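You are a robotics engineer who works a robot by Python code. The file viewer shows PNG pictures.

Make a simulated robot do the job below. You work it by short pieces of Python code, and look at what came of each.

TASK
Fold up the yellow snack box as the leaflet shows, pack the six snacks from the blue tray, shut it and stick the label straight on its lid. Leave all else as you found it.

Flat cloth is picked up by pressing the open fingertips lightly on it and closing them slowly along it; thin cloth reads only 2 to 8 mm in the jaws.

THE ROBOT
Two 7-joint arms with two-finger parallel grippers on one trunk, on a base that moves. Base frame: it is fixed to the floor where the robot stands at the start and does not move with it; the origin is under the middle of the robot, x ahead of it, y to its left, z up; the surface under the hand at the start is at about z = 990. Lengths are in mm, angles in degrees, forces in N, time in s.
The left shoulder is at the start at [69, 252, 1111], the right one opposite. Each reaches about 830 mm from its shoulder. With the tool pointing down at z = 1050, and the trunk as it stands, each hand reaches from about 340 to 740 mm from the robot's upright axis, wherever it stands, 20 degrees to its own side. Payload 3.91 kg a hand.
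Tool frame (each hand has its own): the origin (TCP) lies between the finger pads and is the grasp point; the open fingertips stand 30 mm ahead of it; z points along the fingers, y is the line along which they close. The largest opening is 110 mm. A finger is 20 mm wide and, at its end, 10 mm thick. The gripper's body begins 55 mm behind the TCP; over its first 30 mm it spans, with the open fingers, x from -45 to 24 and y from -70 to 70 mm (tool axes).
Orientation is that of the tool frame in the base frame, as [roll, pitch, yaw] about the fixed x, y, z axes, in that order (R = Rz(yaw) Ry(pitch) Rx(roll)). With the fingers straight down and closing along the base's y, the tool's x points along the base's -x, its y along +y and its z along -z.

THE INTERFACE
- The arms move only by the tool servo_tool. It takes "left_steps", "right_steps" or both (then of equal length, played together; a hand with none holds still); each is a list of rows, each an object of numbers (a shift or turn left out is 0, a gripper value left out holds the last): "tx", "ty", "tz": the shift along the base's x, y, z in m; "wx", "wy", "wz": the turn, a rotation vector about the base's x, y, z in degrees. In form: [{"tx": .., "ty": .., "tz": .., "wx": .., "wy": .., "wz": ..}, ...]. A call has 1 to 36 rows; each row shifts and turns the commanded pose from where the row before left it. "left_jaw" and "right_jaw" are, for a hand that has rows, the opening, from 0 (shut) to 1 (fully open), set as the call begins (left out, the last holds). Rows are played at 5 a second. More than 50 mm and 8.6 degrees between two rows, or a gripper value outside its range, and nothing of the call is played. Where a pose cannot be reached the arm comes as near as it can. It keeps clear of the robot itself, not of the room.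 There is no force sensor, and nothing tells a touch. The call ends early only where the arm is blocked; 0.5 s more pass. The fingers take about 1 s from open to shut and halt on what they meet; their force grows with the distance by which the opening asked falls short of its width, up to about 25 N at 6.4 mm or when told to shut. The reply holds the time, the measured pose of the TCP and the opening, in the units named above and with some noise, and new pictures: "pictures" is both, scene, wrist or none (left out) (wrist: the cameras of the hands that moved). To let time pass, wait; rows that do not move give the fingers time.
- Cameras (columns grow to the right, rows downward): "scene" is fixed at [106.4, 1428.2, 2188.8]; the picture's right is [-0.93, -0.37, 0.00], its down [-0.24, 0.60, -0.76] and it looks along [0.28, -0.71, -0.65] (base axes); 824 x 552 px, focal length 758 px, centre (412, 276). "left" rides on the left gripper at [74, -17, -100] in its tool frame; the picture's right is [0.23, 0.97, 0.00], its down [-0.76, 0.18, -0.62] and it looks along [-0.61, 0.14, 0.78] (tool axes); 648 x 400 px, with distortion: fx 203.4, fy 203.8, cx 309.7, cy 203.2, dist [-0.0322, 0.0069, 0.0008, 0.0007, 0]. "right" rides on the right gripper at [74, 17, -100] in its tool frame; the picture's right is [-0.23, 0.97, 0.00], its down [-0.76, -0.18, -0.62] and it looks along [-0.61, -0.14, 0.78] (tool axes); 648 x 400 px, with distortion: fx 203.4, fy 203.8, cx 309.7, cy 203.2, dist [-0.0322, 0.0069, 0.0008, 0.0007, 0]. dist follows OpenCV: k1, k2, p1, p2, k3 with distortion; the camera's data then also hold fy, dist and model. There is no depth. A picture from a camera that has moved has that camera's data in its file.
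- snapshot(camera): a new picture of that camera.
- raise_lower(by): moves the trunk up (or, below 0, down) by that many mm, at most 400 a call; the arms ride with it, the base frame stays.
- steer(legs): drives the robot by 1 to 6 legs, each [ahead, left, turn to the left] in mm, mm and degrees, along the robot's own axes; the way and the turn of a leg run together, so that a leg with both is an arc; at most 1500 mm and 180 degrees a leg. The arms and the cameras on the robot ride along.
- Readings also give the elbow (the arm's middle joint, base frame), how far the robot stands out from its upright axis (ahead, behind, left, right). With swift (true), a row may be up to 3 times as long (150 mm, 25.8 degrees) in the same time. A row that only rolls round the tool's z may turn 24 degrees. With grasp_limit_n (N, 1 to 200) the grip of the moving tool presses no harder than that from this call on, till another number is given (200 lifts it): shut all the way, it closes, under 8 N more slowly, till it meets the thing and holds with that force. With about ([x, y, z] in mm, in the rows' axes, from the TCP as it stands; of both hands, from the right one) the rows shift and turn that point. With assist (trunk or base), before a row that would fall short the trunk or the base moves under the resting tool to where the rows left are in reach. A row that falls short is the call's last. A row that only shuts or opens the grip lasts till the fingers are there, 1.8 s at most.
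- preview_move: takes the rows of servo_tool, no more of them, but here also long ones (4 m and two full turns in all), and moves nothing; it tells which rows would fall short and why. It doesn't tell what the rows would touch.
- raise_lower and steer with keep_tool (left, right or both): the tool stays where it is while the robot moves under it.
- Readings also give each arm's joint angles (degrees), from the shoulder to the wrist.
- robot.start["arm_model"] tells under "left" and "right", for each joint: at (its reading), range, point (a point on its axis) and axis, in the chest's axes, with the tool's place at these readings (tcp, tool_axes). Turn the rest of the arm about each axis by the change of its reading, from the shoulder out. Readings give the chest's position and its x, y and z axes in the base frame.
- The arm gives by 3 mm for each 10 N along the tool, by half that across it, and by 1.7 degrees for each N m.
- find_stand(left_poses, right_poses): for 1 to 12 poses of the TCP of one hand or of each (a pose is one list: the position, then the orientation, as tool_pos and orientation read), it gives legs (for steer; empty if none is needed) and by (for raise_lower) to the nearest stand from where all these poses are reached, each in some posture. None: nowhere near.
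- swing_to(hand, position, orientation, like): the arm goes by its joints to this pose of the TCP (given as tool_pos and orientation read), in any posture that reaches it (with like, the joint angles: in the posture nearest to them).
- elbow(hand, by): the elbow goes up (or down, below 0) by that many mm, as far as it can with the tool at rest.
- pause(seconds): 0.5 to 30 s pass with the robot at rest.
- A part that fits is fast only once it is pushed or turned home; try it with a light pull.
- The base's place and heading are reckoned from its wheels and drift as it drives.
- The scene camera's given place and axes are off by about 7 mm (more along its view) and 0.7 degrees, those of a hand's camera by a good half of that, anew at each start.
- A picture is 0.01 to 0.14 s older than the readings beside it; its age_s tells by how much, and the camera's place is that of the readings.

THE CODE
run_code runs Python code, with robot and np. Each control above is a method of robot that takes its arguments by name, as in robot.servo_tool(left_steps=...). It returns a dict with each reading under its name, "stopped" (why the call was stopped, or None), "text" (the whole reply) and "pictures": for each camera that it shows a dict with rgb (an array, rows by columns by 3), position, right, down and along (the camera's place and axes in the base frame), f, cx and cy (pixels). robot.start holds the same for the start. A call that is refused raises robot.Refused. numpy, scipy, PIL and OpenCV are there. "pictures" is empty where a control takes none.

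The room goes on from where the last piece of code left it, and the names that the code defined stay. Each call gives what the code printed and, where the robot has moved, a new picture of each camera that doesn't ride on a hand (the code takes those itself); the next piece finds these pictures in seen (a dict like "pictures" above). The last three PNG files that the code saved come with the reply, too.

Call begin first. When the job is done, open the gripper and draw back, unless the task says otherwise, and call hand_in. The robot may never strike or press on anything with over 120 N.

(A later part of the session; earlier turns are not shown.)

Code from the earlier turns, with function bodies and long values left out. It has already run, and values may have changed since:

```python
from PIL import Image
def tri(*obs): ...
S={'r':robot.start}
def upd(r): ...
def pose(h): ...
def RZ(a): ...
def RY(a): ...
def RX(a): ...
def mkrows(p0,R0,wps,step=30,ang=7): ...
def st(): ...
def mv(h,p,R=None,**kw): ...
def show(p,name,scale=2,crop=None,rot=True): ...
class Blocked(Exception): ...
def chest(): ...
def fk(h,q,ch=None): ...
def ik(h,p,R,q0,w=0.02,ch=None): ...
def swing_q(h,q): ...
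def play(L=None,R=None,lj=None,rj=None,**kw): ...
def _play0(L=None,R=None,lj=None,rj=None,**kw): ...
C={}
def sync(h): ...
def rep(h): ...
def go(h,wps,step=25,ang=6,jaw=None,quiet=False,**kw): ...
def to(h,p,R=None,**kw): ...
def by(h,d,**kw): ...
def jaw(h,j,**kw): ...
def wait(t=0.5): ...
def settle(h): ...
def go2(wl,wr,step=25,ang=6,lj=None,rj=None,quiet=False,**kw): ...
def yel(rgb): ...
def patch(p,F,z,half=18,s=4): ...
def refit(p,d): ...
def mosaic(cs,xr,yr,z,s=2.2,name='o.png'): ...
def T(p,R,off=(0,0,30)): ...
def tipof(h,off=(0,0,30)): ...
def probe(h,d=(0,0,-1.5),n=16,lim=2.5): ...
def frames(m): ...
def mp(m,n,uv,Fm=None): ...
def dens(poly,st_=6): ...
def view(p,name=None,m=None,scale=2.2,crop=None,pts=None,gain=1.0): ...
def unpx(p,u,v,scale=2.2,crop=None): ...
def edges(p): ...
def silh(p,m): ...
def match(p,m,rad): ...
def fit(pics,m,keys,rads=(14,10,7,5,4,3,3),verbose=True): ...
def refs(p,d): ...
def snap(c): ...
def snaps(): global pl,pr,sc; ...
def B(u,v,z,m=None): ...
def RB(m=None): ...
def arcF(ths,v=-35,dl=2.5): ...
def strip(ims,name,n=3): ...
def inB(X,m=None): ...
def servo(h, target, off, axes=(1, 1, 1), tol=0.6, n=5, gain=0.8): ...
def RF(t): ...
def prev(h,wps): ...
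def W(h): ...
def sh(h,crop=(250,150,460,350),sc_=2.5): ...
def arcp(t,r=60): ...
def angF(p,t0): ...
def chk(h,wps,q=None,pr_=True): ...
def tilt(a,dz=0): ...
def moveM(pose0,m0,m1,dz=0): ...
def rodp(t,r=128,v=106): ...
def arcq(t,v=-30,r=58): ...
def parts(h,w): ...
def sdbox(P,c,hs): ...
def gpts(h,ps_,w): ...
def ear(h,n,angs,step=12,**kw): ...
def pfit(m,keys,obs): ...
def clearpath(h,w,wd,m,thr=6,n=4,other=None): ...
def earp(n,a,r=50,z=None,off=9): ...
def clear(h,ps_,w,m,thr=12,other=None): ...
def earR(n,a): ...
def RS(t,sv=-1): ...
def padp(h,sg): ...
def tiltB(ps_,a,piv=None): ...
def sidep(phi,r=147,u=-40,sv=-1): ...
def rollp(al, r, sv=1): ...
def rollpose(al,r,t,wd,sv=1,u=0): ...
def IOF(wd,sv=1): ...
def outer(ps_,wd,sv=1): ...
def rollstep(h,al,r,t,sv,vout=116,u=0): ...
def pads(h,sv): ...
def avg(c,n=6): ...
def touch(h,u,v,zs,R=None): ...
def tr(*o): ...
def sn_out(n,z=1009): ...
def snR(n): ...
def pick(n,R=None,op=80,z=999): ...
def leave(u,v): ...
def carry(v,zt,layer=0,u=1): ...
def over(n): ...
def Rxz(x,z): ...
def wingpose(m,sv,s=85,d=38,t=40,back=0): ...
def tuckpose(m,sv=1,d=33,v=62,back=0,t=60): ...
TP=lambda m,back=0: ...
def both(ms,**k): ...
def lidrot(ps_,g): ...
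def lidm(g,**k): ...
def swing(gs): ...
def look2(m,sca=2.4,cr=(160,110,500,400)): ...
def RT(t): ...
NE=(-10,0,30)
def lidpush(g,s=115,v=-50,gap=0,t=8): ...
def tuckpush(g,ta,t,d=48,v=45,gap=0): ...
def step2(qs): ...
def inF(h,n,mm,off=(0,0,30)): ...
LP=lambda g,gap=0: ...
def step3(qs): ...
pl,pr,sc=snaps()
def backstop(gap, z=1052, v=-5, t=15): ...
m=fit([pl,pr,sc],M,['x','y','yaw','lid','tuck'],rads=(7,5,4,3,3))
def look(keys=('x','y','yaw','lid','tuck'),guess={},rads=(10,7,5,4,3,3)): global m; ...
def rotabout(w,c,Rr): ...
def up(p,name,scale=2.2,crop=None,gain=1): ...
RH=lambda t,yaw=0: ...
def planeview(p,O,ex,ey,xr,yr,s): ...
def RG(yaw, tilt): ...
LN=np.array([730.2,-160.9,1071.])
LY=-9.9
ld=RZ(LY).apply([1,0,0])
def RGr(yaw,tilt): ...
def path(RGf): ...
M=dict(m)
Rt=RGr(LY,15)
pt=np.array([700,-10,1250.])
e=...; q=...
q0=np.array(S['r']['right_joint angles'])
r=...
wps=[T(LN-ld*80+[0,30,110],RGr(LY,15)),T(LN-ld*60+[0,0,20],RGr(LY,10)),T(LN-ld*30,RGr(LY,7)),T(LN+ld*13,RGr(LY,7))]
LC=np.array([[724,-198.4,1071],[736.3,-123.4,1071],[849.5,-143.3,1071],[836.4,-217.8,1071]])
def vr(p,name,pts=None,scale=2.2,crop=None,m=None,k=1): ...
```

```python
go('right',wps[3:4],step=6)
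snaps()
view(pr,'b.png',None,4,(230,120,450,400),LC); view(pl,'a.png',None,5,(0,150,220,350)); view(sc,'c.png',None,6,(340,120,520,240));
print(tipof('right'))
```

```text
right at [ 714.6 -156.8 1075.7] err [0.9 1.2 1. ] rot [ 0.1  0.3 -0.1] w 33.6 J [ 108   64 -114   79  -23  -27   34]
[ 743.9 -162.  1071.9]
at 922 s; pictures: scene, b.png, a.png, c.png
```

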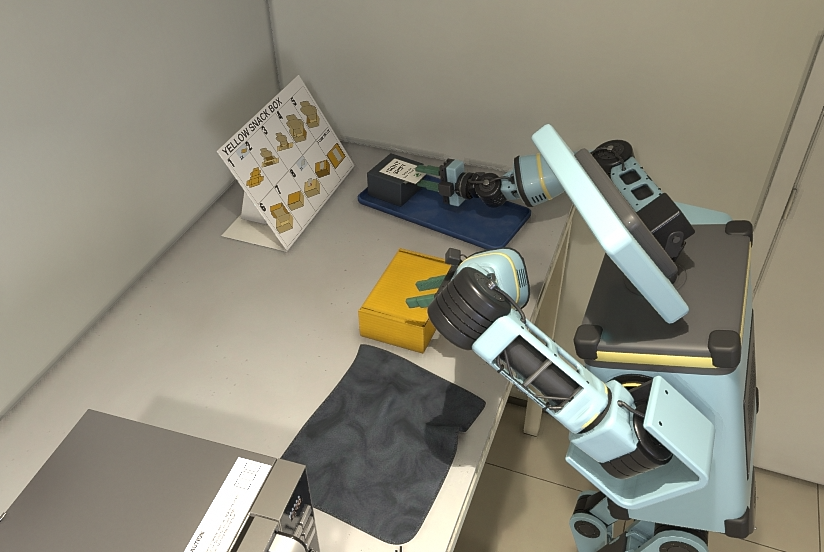

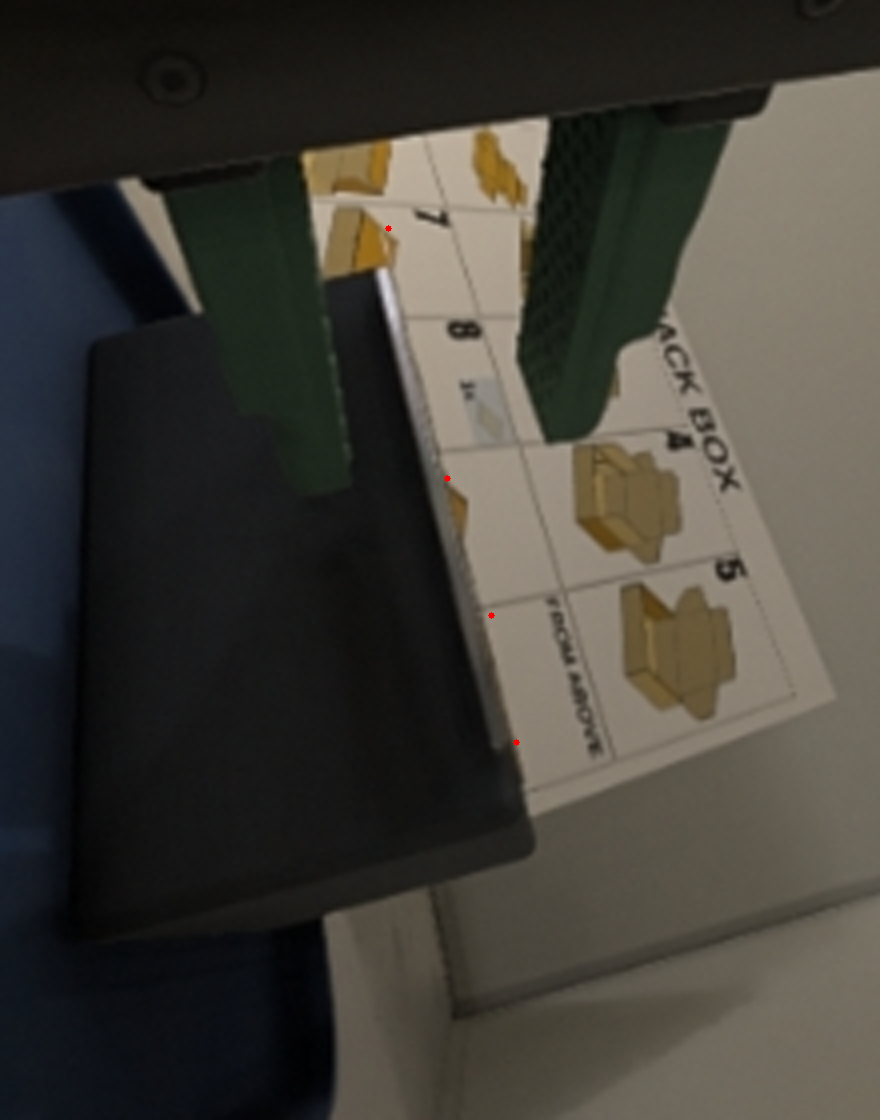

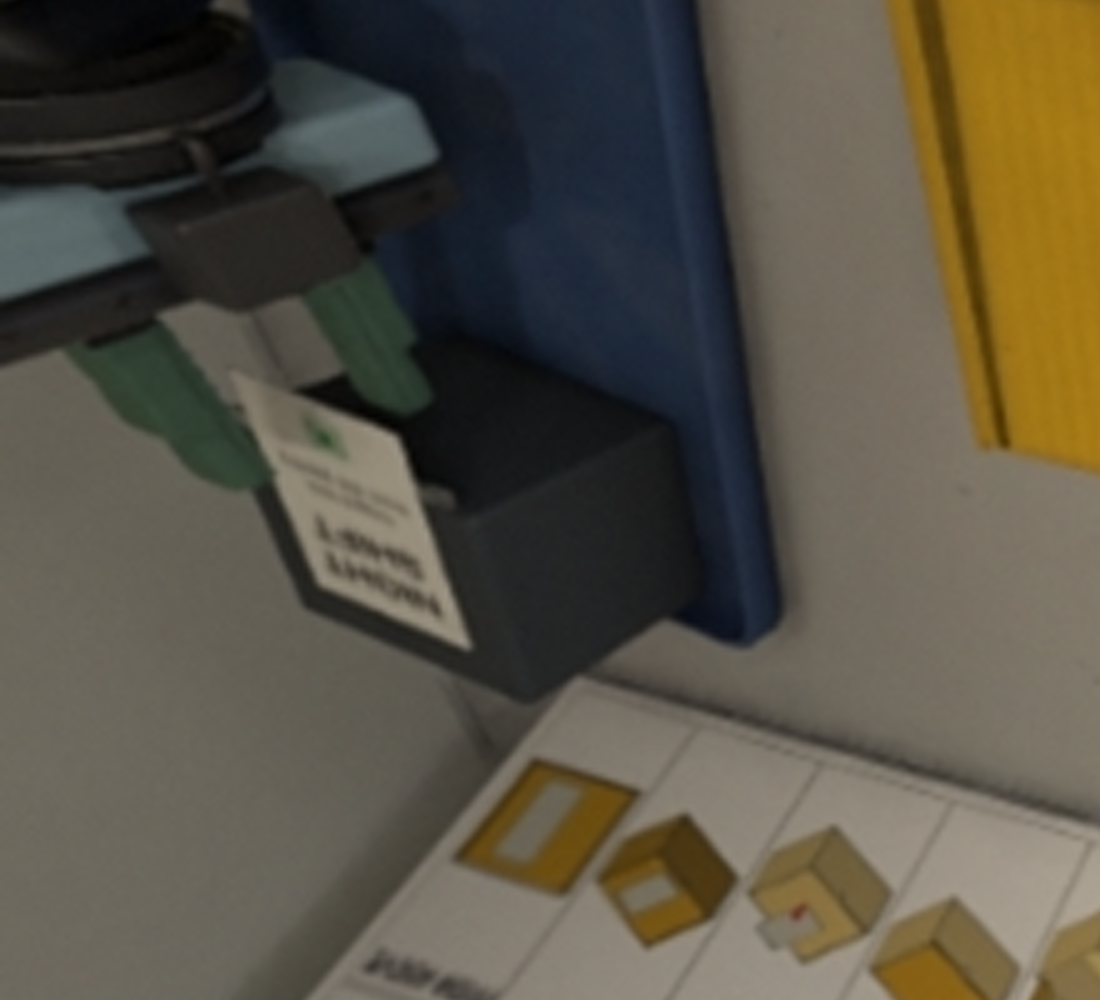

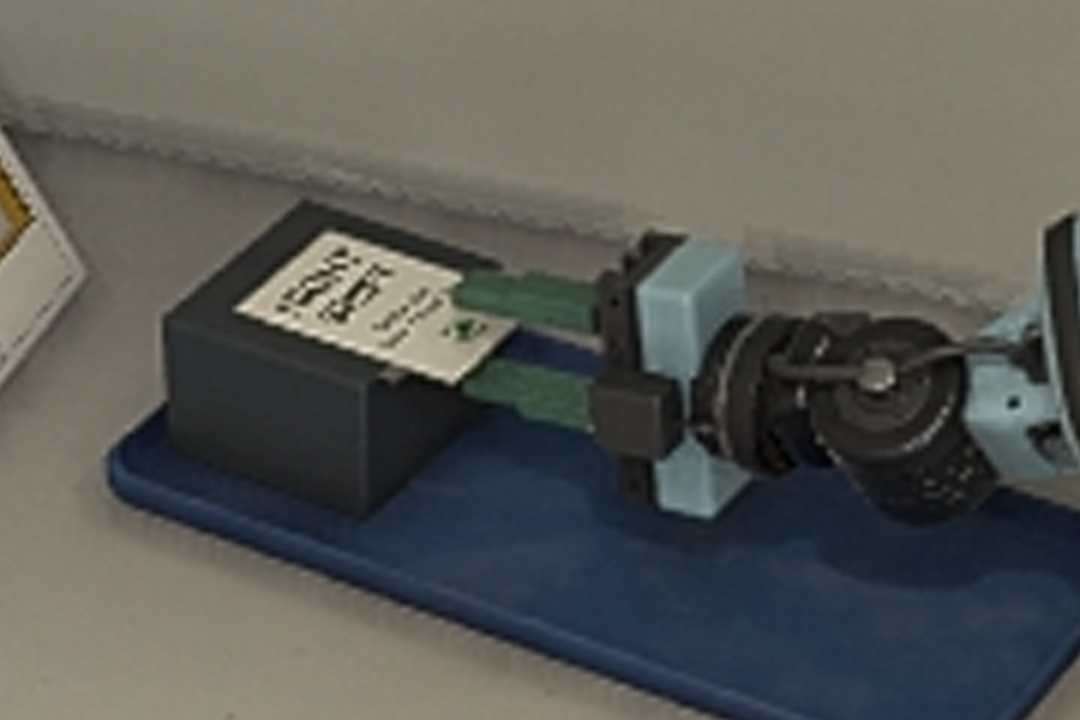

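```python
go('right',[T(LN+ld*15+[0,-1,-1],RGr(LY,6))],step=3)
jaw('right',0.1); jaw('right',0.0); wait(1) if False else None
print(W('right')); snaps()
GRIP=pose('right')
view(pr,'b.png',None,4,(230,120,450,400),LC); view(pl,'a.png',None,5,(0,150,220,350)); view(sc,'c.png',None,6,(340,120,520,240));
print(tipof('right'))
```

```text
right at [ 716.9 -159.8 1073.3] err [ 1.3 -0.5  0.2] rot [ 0.1 -0.  -0.1] w 33.6 J [ 106   64 -112   78  -27  -28   37]
0.1
[ 746.2 -163.3 1073.1]
at 923 s; pictures: scene, b.png, a.png, c.png
```

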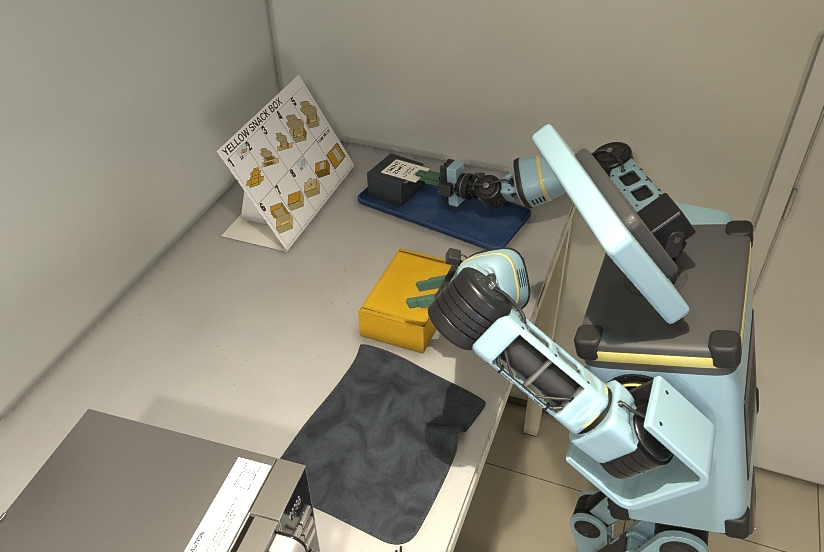

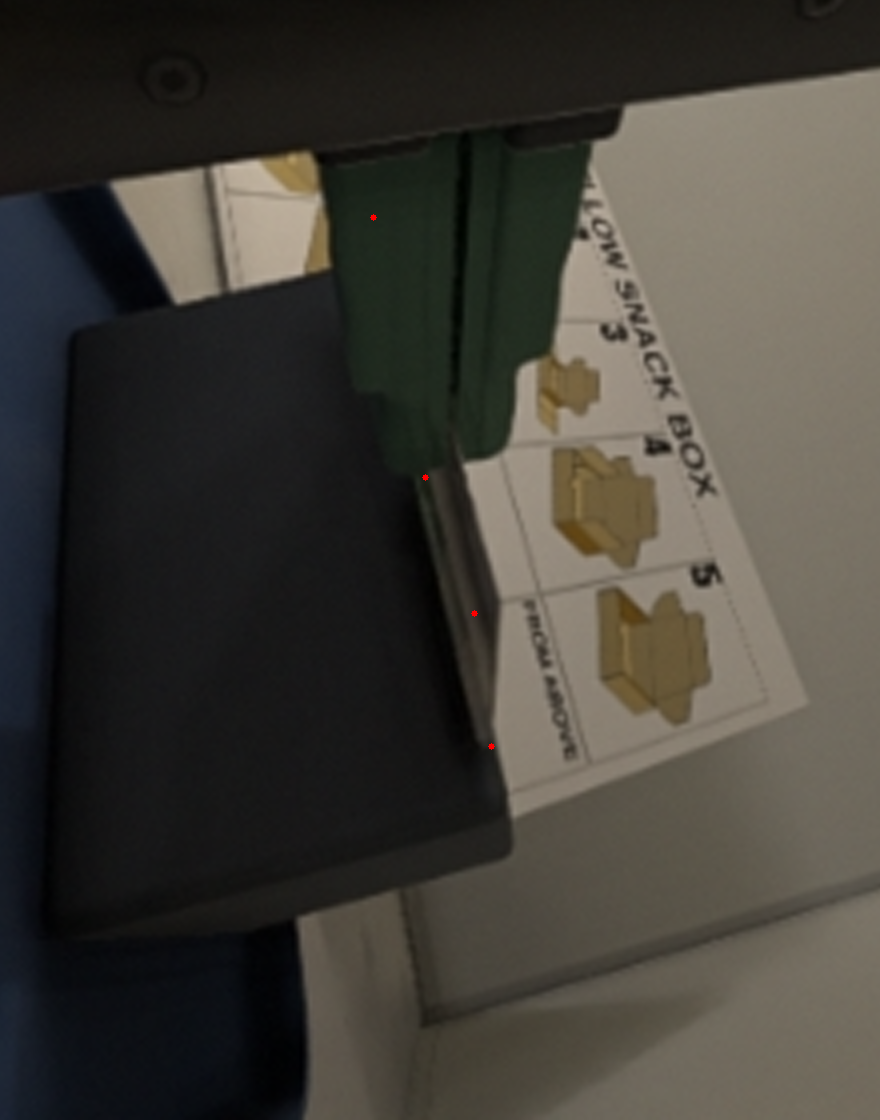

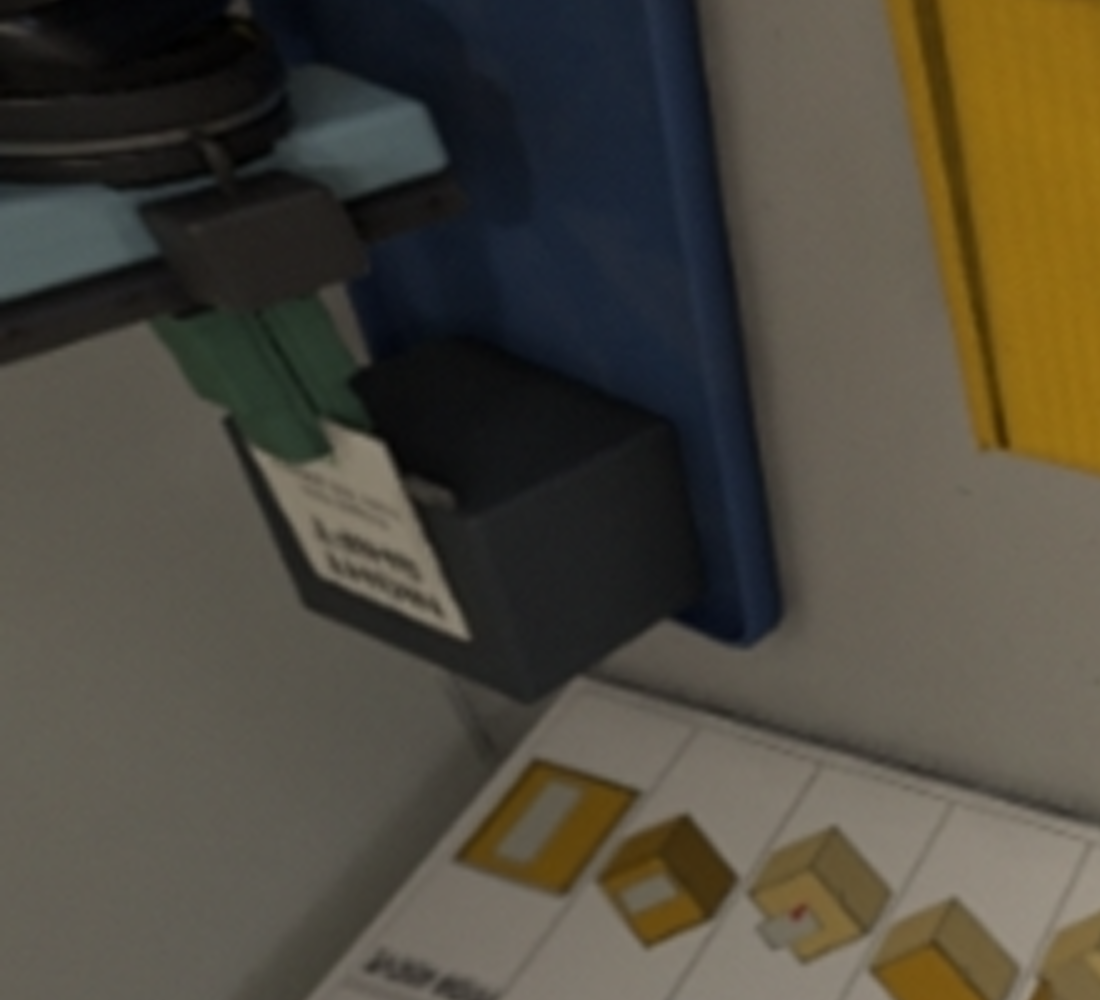

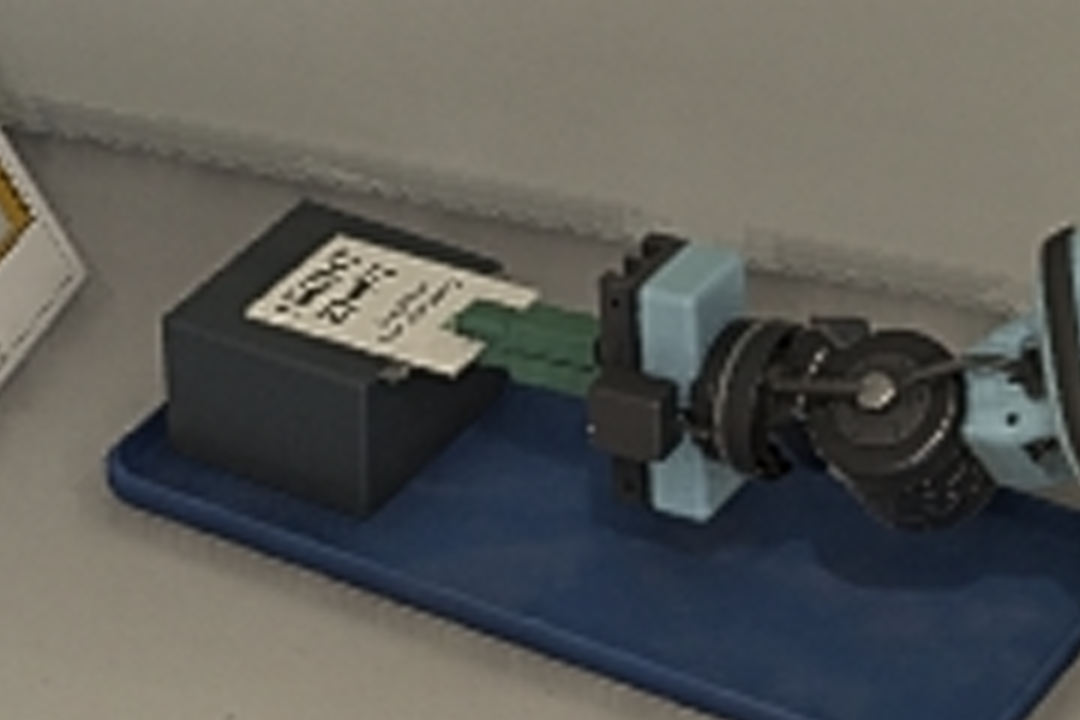

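```python
p,R=C['right']
go('right',[(p-ld*4+[0,0,14],R),(p-ld*25+[0,0,45],R)],step=5)
print(W('right')); snaps()
view(pr,'b.png',None,4,(230,120,450,400)); view(pl,'a.png',None,5,(0,150,220,350)); view(sc,'c.png',None,6,(340,120,520,240));
```

```text
right at [ 692.2 -154.3 1120.4] err [1.2 0.8 2.3] rot [0.2 0.3 0. ] w 0.1 J [ 116   69 -117   88  -16  -29   26]
0.1
at 926 s; pictures: scene, b.png, a.png, c.png
```

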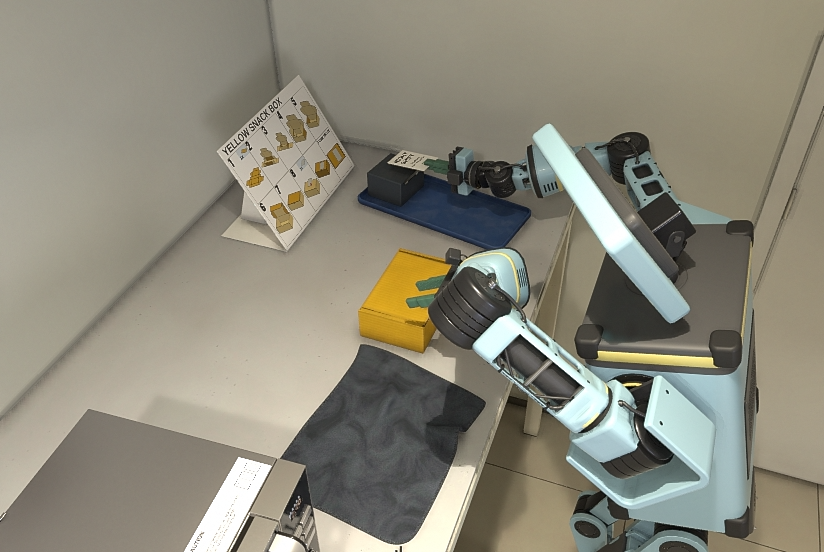

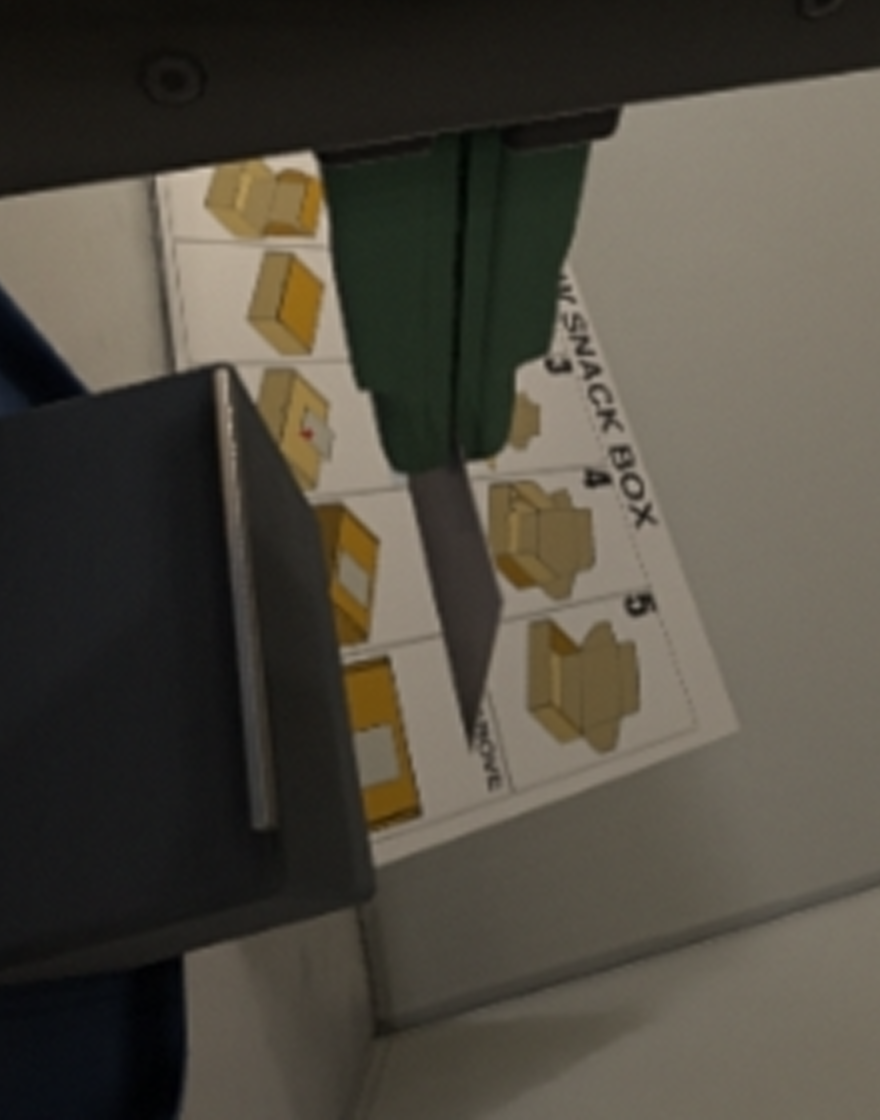

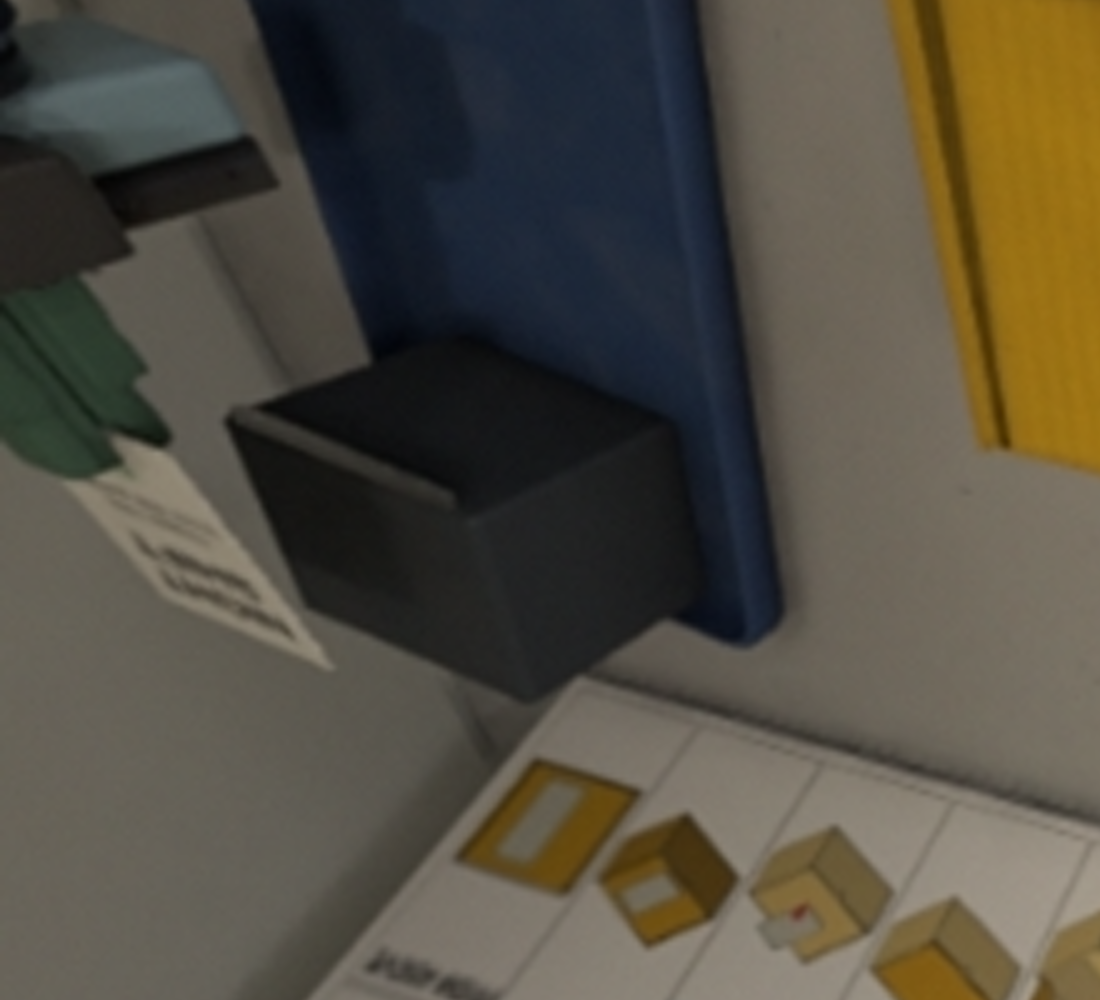

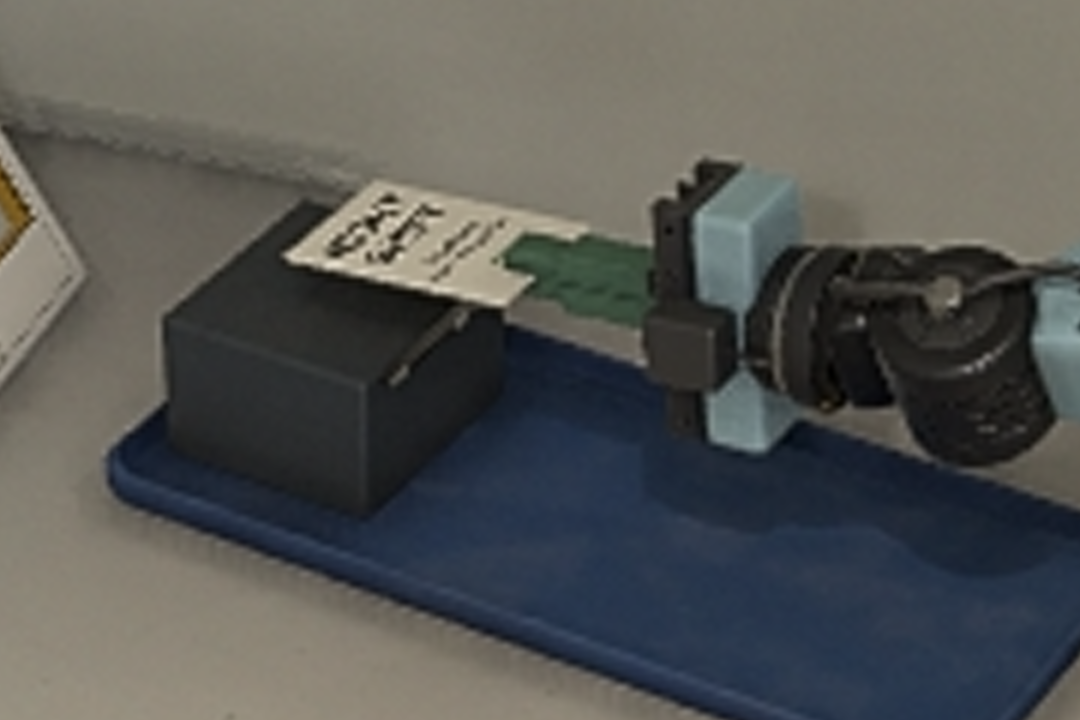

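```python
wl=[(np.array([560,400,1190.]),RH(55,-35)),(np.array([600,345,1150.]),RH(52,-88))]
ql=chk('left',wl); prev('left',wl)
for w in wl: print(clear('left',w,110,M))
# pressing pose check
C0=C['left']; C['left']=wl[-1]; chk('left',[T(B(57,-20,1072),RH(25,-90),NE)],q=ql); C['left']=C0
wr=[T([640,-40,1150],RGr(-5,8)),T([570,120,1135],RGr(0,9)),T(B(-39,-20,1110),RGr(0.2,9))]
chk('right',wr); prev('right',wr)
for w in wr: print(clear('right',w,0,M))
```

```text
[ 148   27 -124  116 -123   34   81] err 0.0 elbow [ 318.  753. 1411.] wrist [ 433.  489. 1299.]
[ 143    6 -147   77 -150  -44   85] err 0.0 elbow [ 358.  644. 1397.] wrist [ 595.  495. 1267.]
every row is in reach
[]
[]
[ 129  -13 -147   46 -164  -50  104] err 54.8 elbow [ 380.  532. 1320.] wrist [ 633.  371. 1246.]
[ 126   76 -119  118   -1  -45    8] err 0.0 elbow [ 175. -195. 1241.] wrist [ 423.  -21. 1181.]
[ 121   62 -118  139   -1  -74   13] err 0.0 elbow [ 250. -159. 1252.] wrist [ 353.  120. 1169.]
[ 113   37 -113  135    1  -94   19] err 0.0 elbow [ 354.  -57. 1242.] wrist [ 345.  236. 1144.]
every row is in reach
[]
[]
[]
at 926 s; pictures: scene
```

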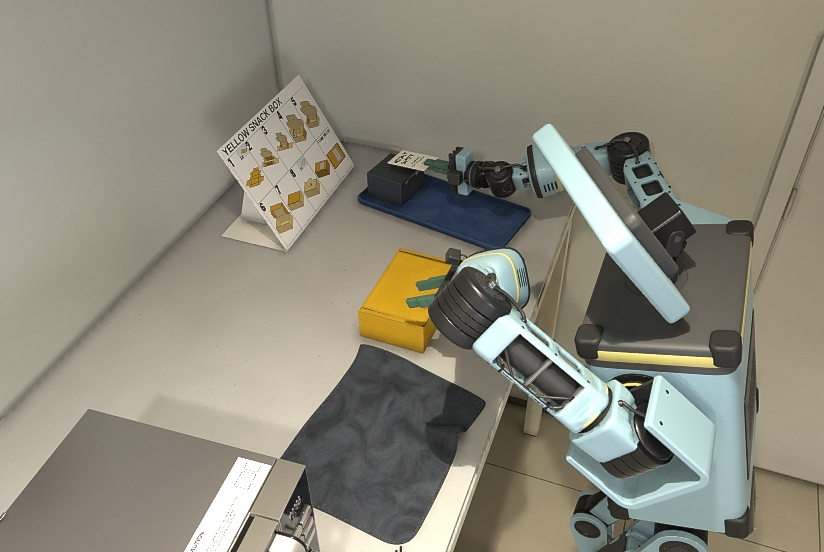

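```python
wl=[(np.array([560,380,1185.]),RH(38,-10)),(np.array([600,335,1150.]),RH(38,-55))]
ql=chk('left',wl); prev('left',wl)
for w in wl: print(clear('left',w,110,M))
C0=C['left']; C['left']=wl[-1]; chk('left',[T(B(57,-20,1072),RH(28,-45),NE)],q=ql); C['left']=C0
go('left',wl,step=20,jaw=1.0)
go('right',wr[:2],step=15)
go('right',wr[2:],step=10); st()
look(keys=('x','y','yaw'))
```

```text
[ 140   16 -109  102  -98   65   81] err 0.0 elbow [ 353.  689. 1395.] wrist [ 445.  400. 1335.]
[ 124   19 -100   88  -83   49   16] err 0.0 elbow [ 388.  703. 1311.] wrist [ 533.  431. 1300.]
every row is in reach
[]
[]
[ 117  -10 -102   47  -79   60   12] err 0.0 elbow [ 394.  540. 1275.] wrist [ 591.  303. 1271.]
left at [ 600.8  334.4 1149.8] err [ 0.8 -0.6 -0.2] rot [ 0.1 -0.1  0. ] w 109.9 J [ 126   18 -103   88  -81   48   16]
right at [ 539.3  120.1 1141. ] err [-1.1  0.1  1.3] rot [ 0.2 -0.  -0.3] w 0.1 J [ 121   61 -119  138   -1  -74   14]
right at [ 530.7  237.9 1116.4] err [-1.7  1.7  1.7] rot [ 0.2 -0.2 -0. ] w 0.1 J [ 115   36 -115  135    2  -95   20]
left [600.7, 334.2, 1150.1] [-179.8, -38.0, -55.0] w 109.9 J [125.7, 18.0, -102.8, 87.5, -81.5, 47.6, 16.3] E [385.5, 699.9, 1320.8]
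right [530.7, 237.9, 1116.4] [-98.8, 0.2, -89.8] w 0.1 J [115.1, 36.0, -114.9, 134.9, 2.0, -94.9, 20.2] E [356.4, -52.5, 1249.2]
chest [56.4, 374.0, 1224.2] base [44.6, 373.8, -0.3] t 936.6
{'x': 597.7, 'y': 253.9, 'yaw': 0.4, 'z': 993, 'F': 90, 'B': 90.4, 'lid': 90.0, 'WL': 88, 'pitch': 0, 'roll': 0, 'SL': 90, 'FL': 91, 'FR': 90, 'BL': 86, 'BR': 90, 'SR': 90, 'PR': 90, 'IR': 90, 'PL': 90, 'IL': 90, 'tuck': 92, 'WR': 88} res 0.78 {'F': 89, 'B': 179, 'lid': 157, 'BL': 42, 'SL': 72, 'PL': 30, 'FR': 10, 'SR': 91, 'PR': 81, 'base': 92, 'IL': 1, 'IR': 1}
gamma 90.4 Rtip [ -37.4  -15.7 1111.8] tucktip [-67.    0.  996.6] L in tuck [-54.4  65.1  86.5] Ltip [  14.1   65.1 1126.5]
at 937 s; pictures: scene, a.png, b.png, c.png
```

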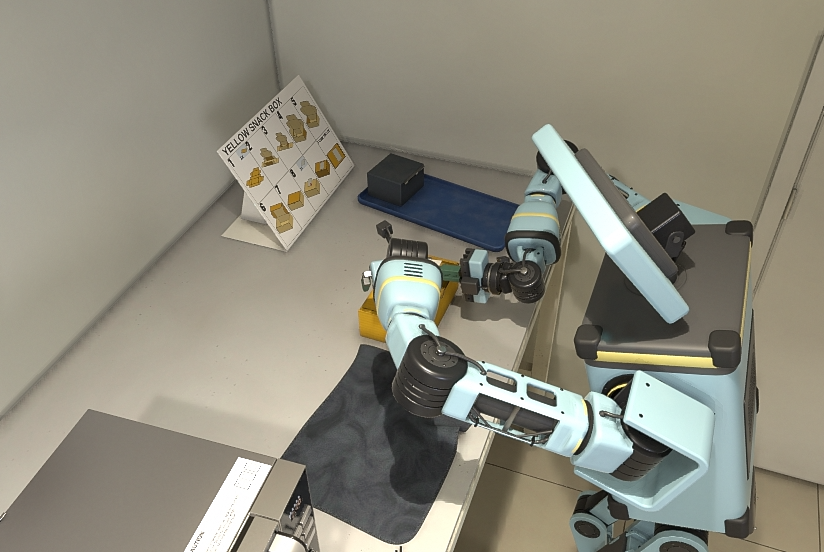

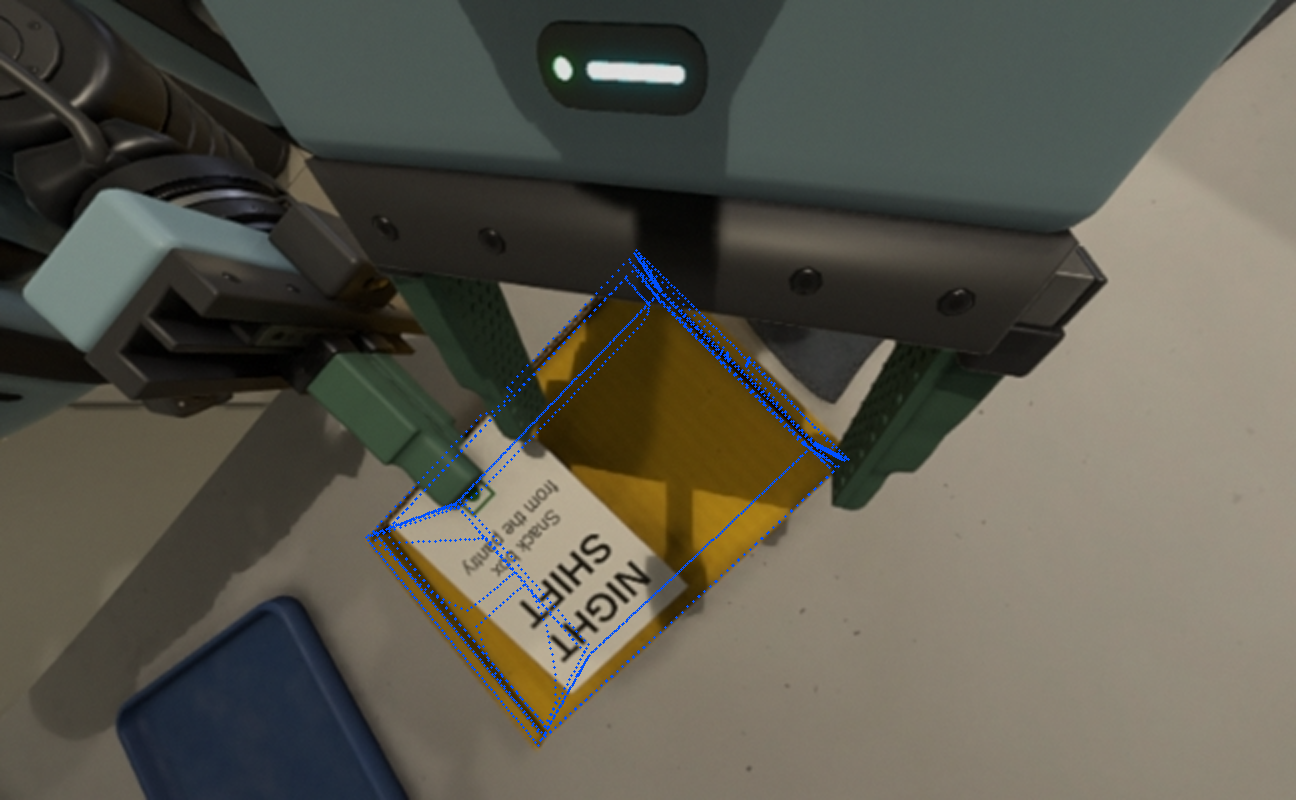

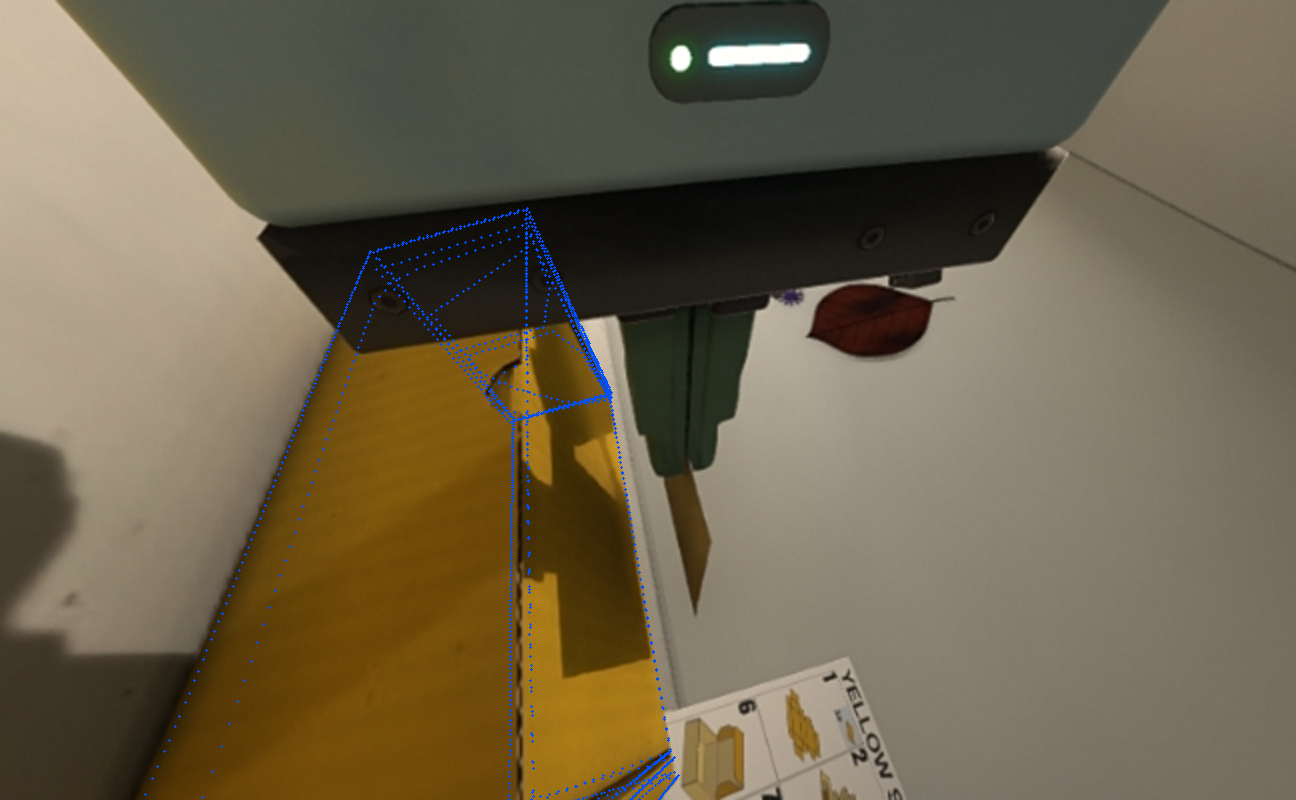

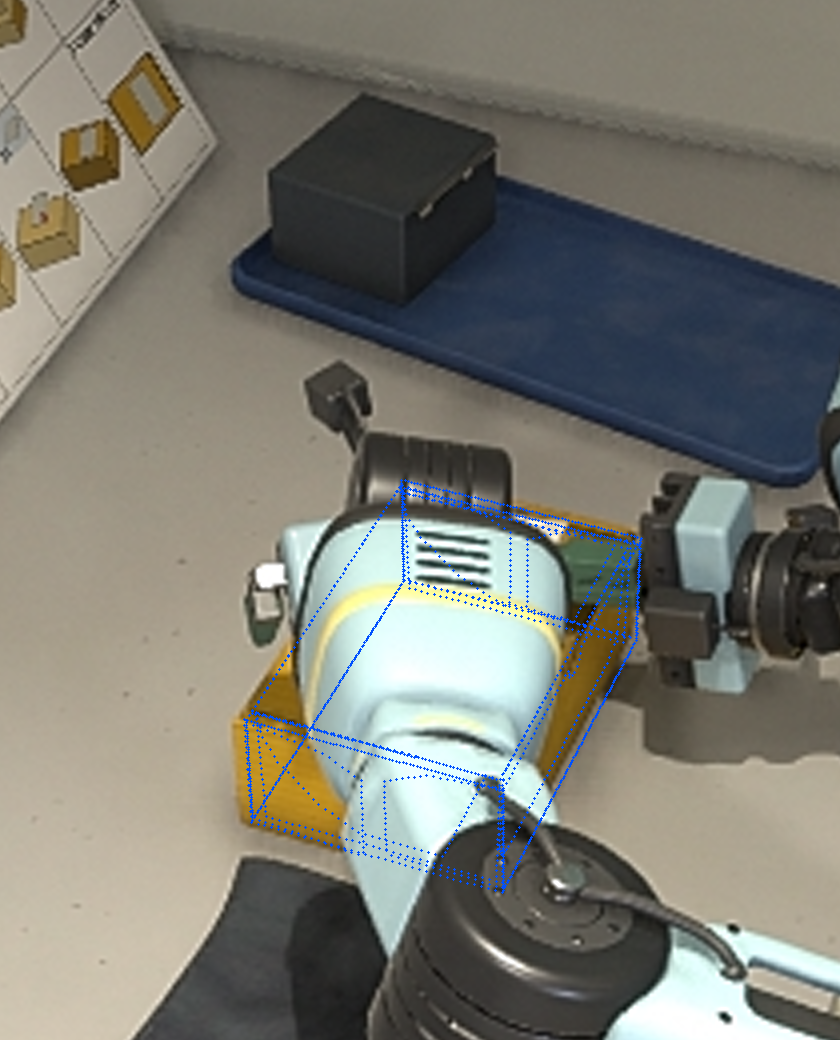

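```python
p,R=C['left']; go('left',[(p+[8,22,-5],R)],step=10)
p,R=C['right']; go('right',[(p+[0,-2,-16],R)],step=5)
PLa=avg('left',6); PRa=avg('right',6)
view(PLa,'a.png',None,5,(170,140,440,400)); view(PRa,'b.png',None,5,(220,140,420,400))
print(tipof('right'))
```

```text
left at [ 606.5  356.9 1145.1] err [-1.5 -0.1  0.1] rot [ 0.1 -0.1  0.1] w 109.9 J [ 125   21 -103   88  -81   48   13]
right at [ 531.8  236.  1099.6] err [-0.6  1.8  0.9] rot [ 0.2 -0.1 -0. ] w 0.1 J [ 113   36 -116  134   -1  -95   21]
[ 561.4  236.1 1095. ]
at 939 s; pictures: scene, a.png, b.png
```

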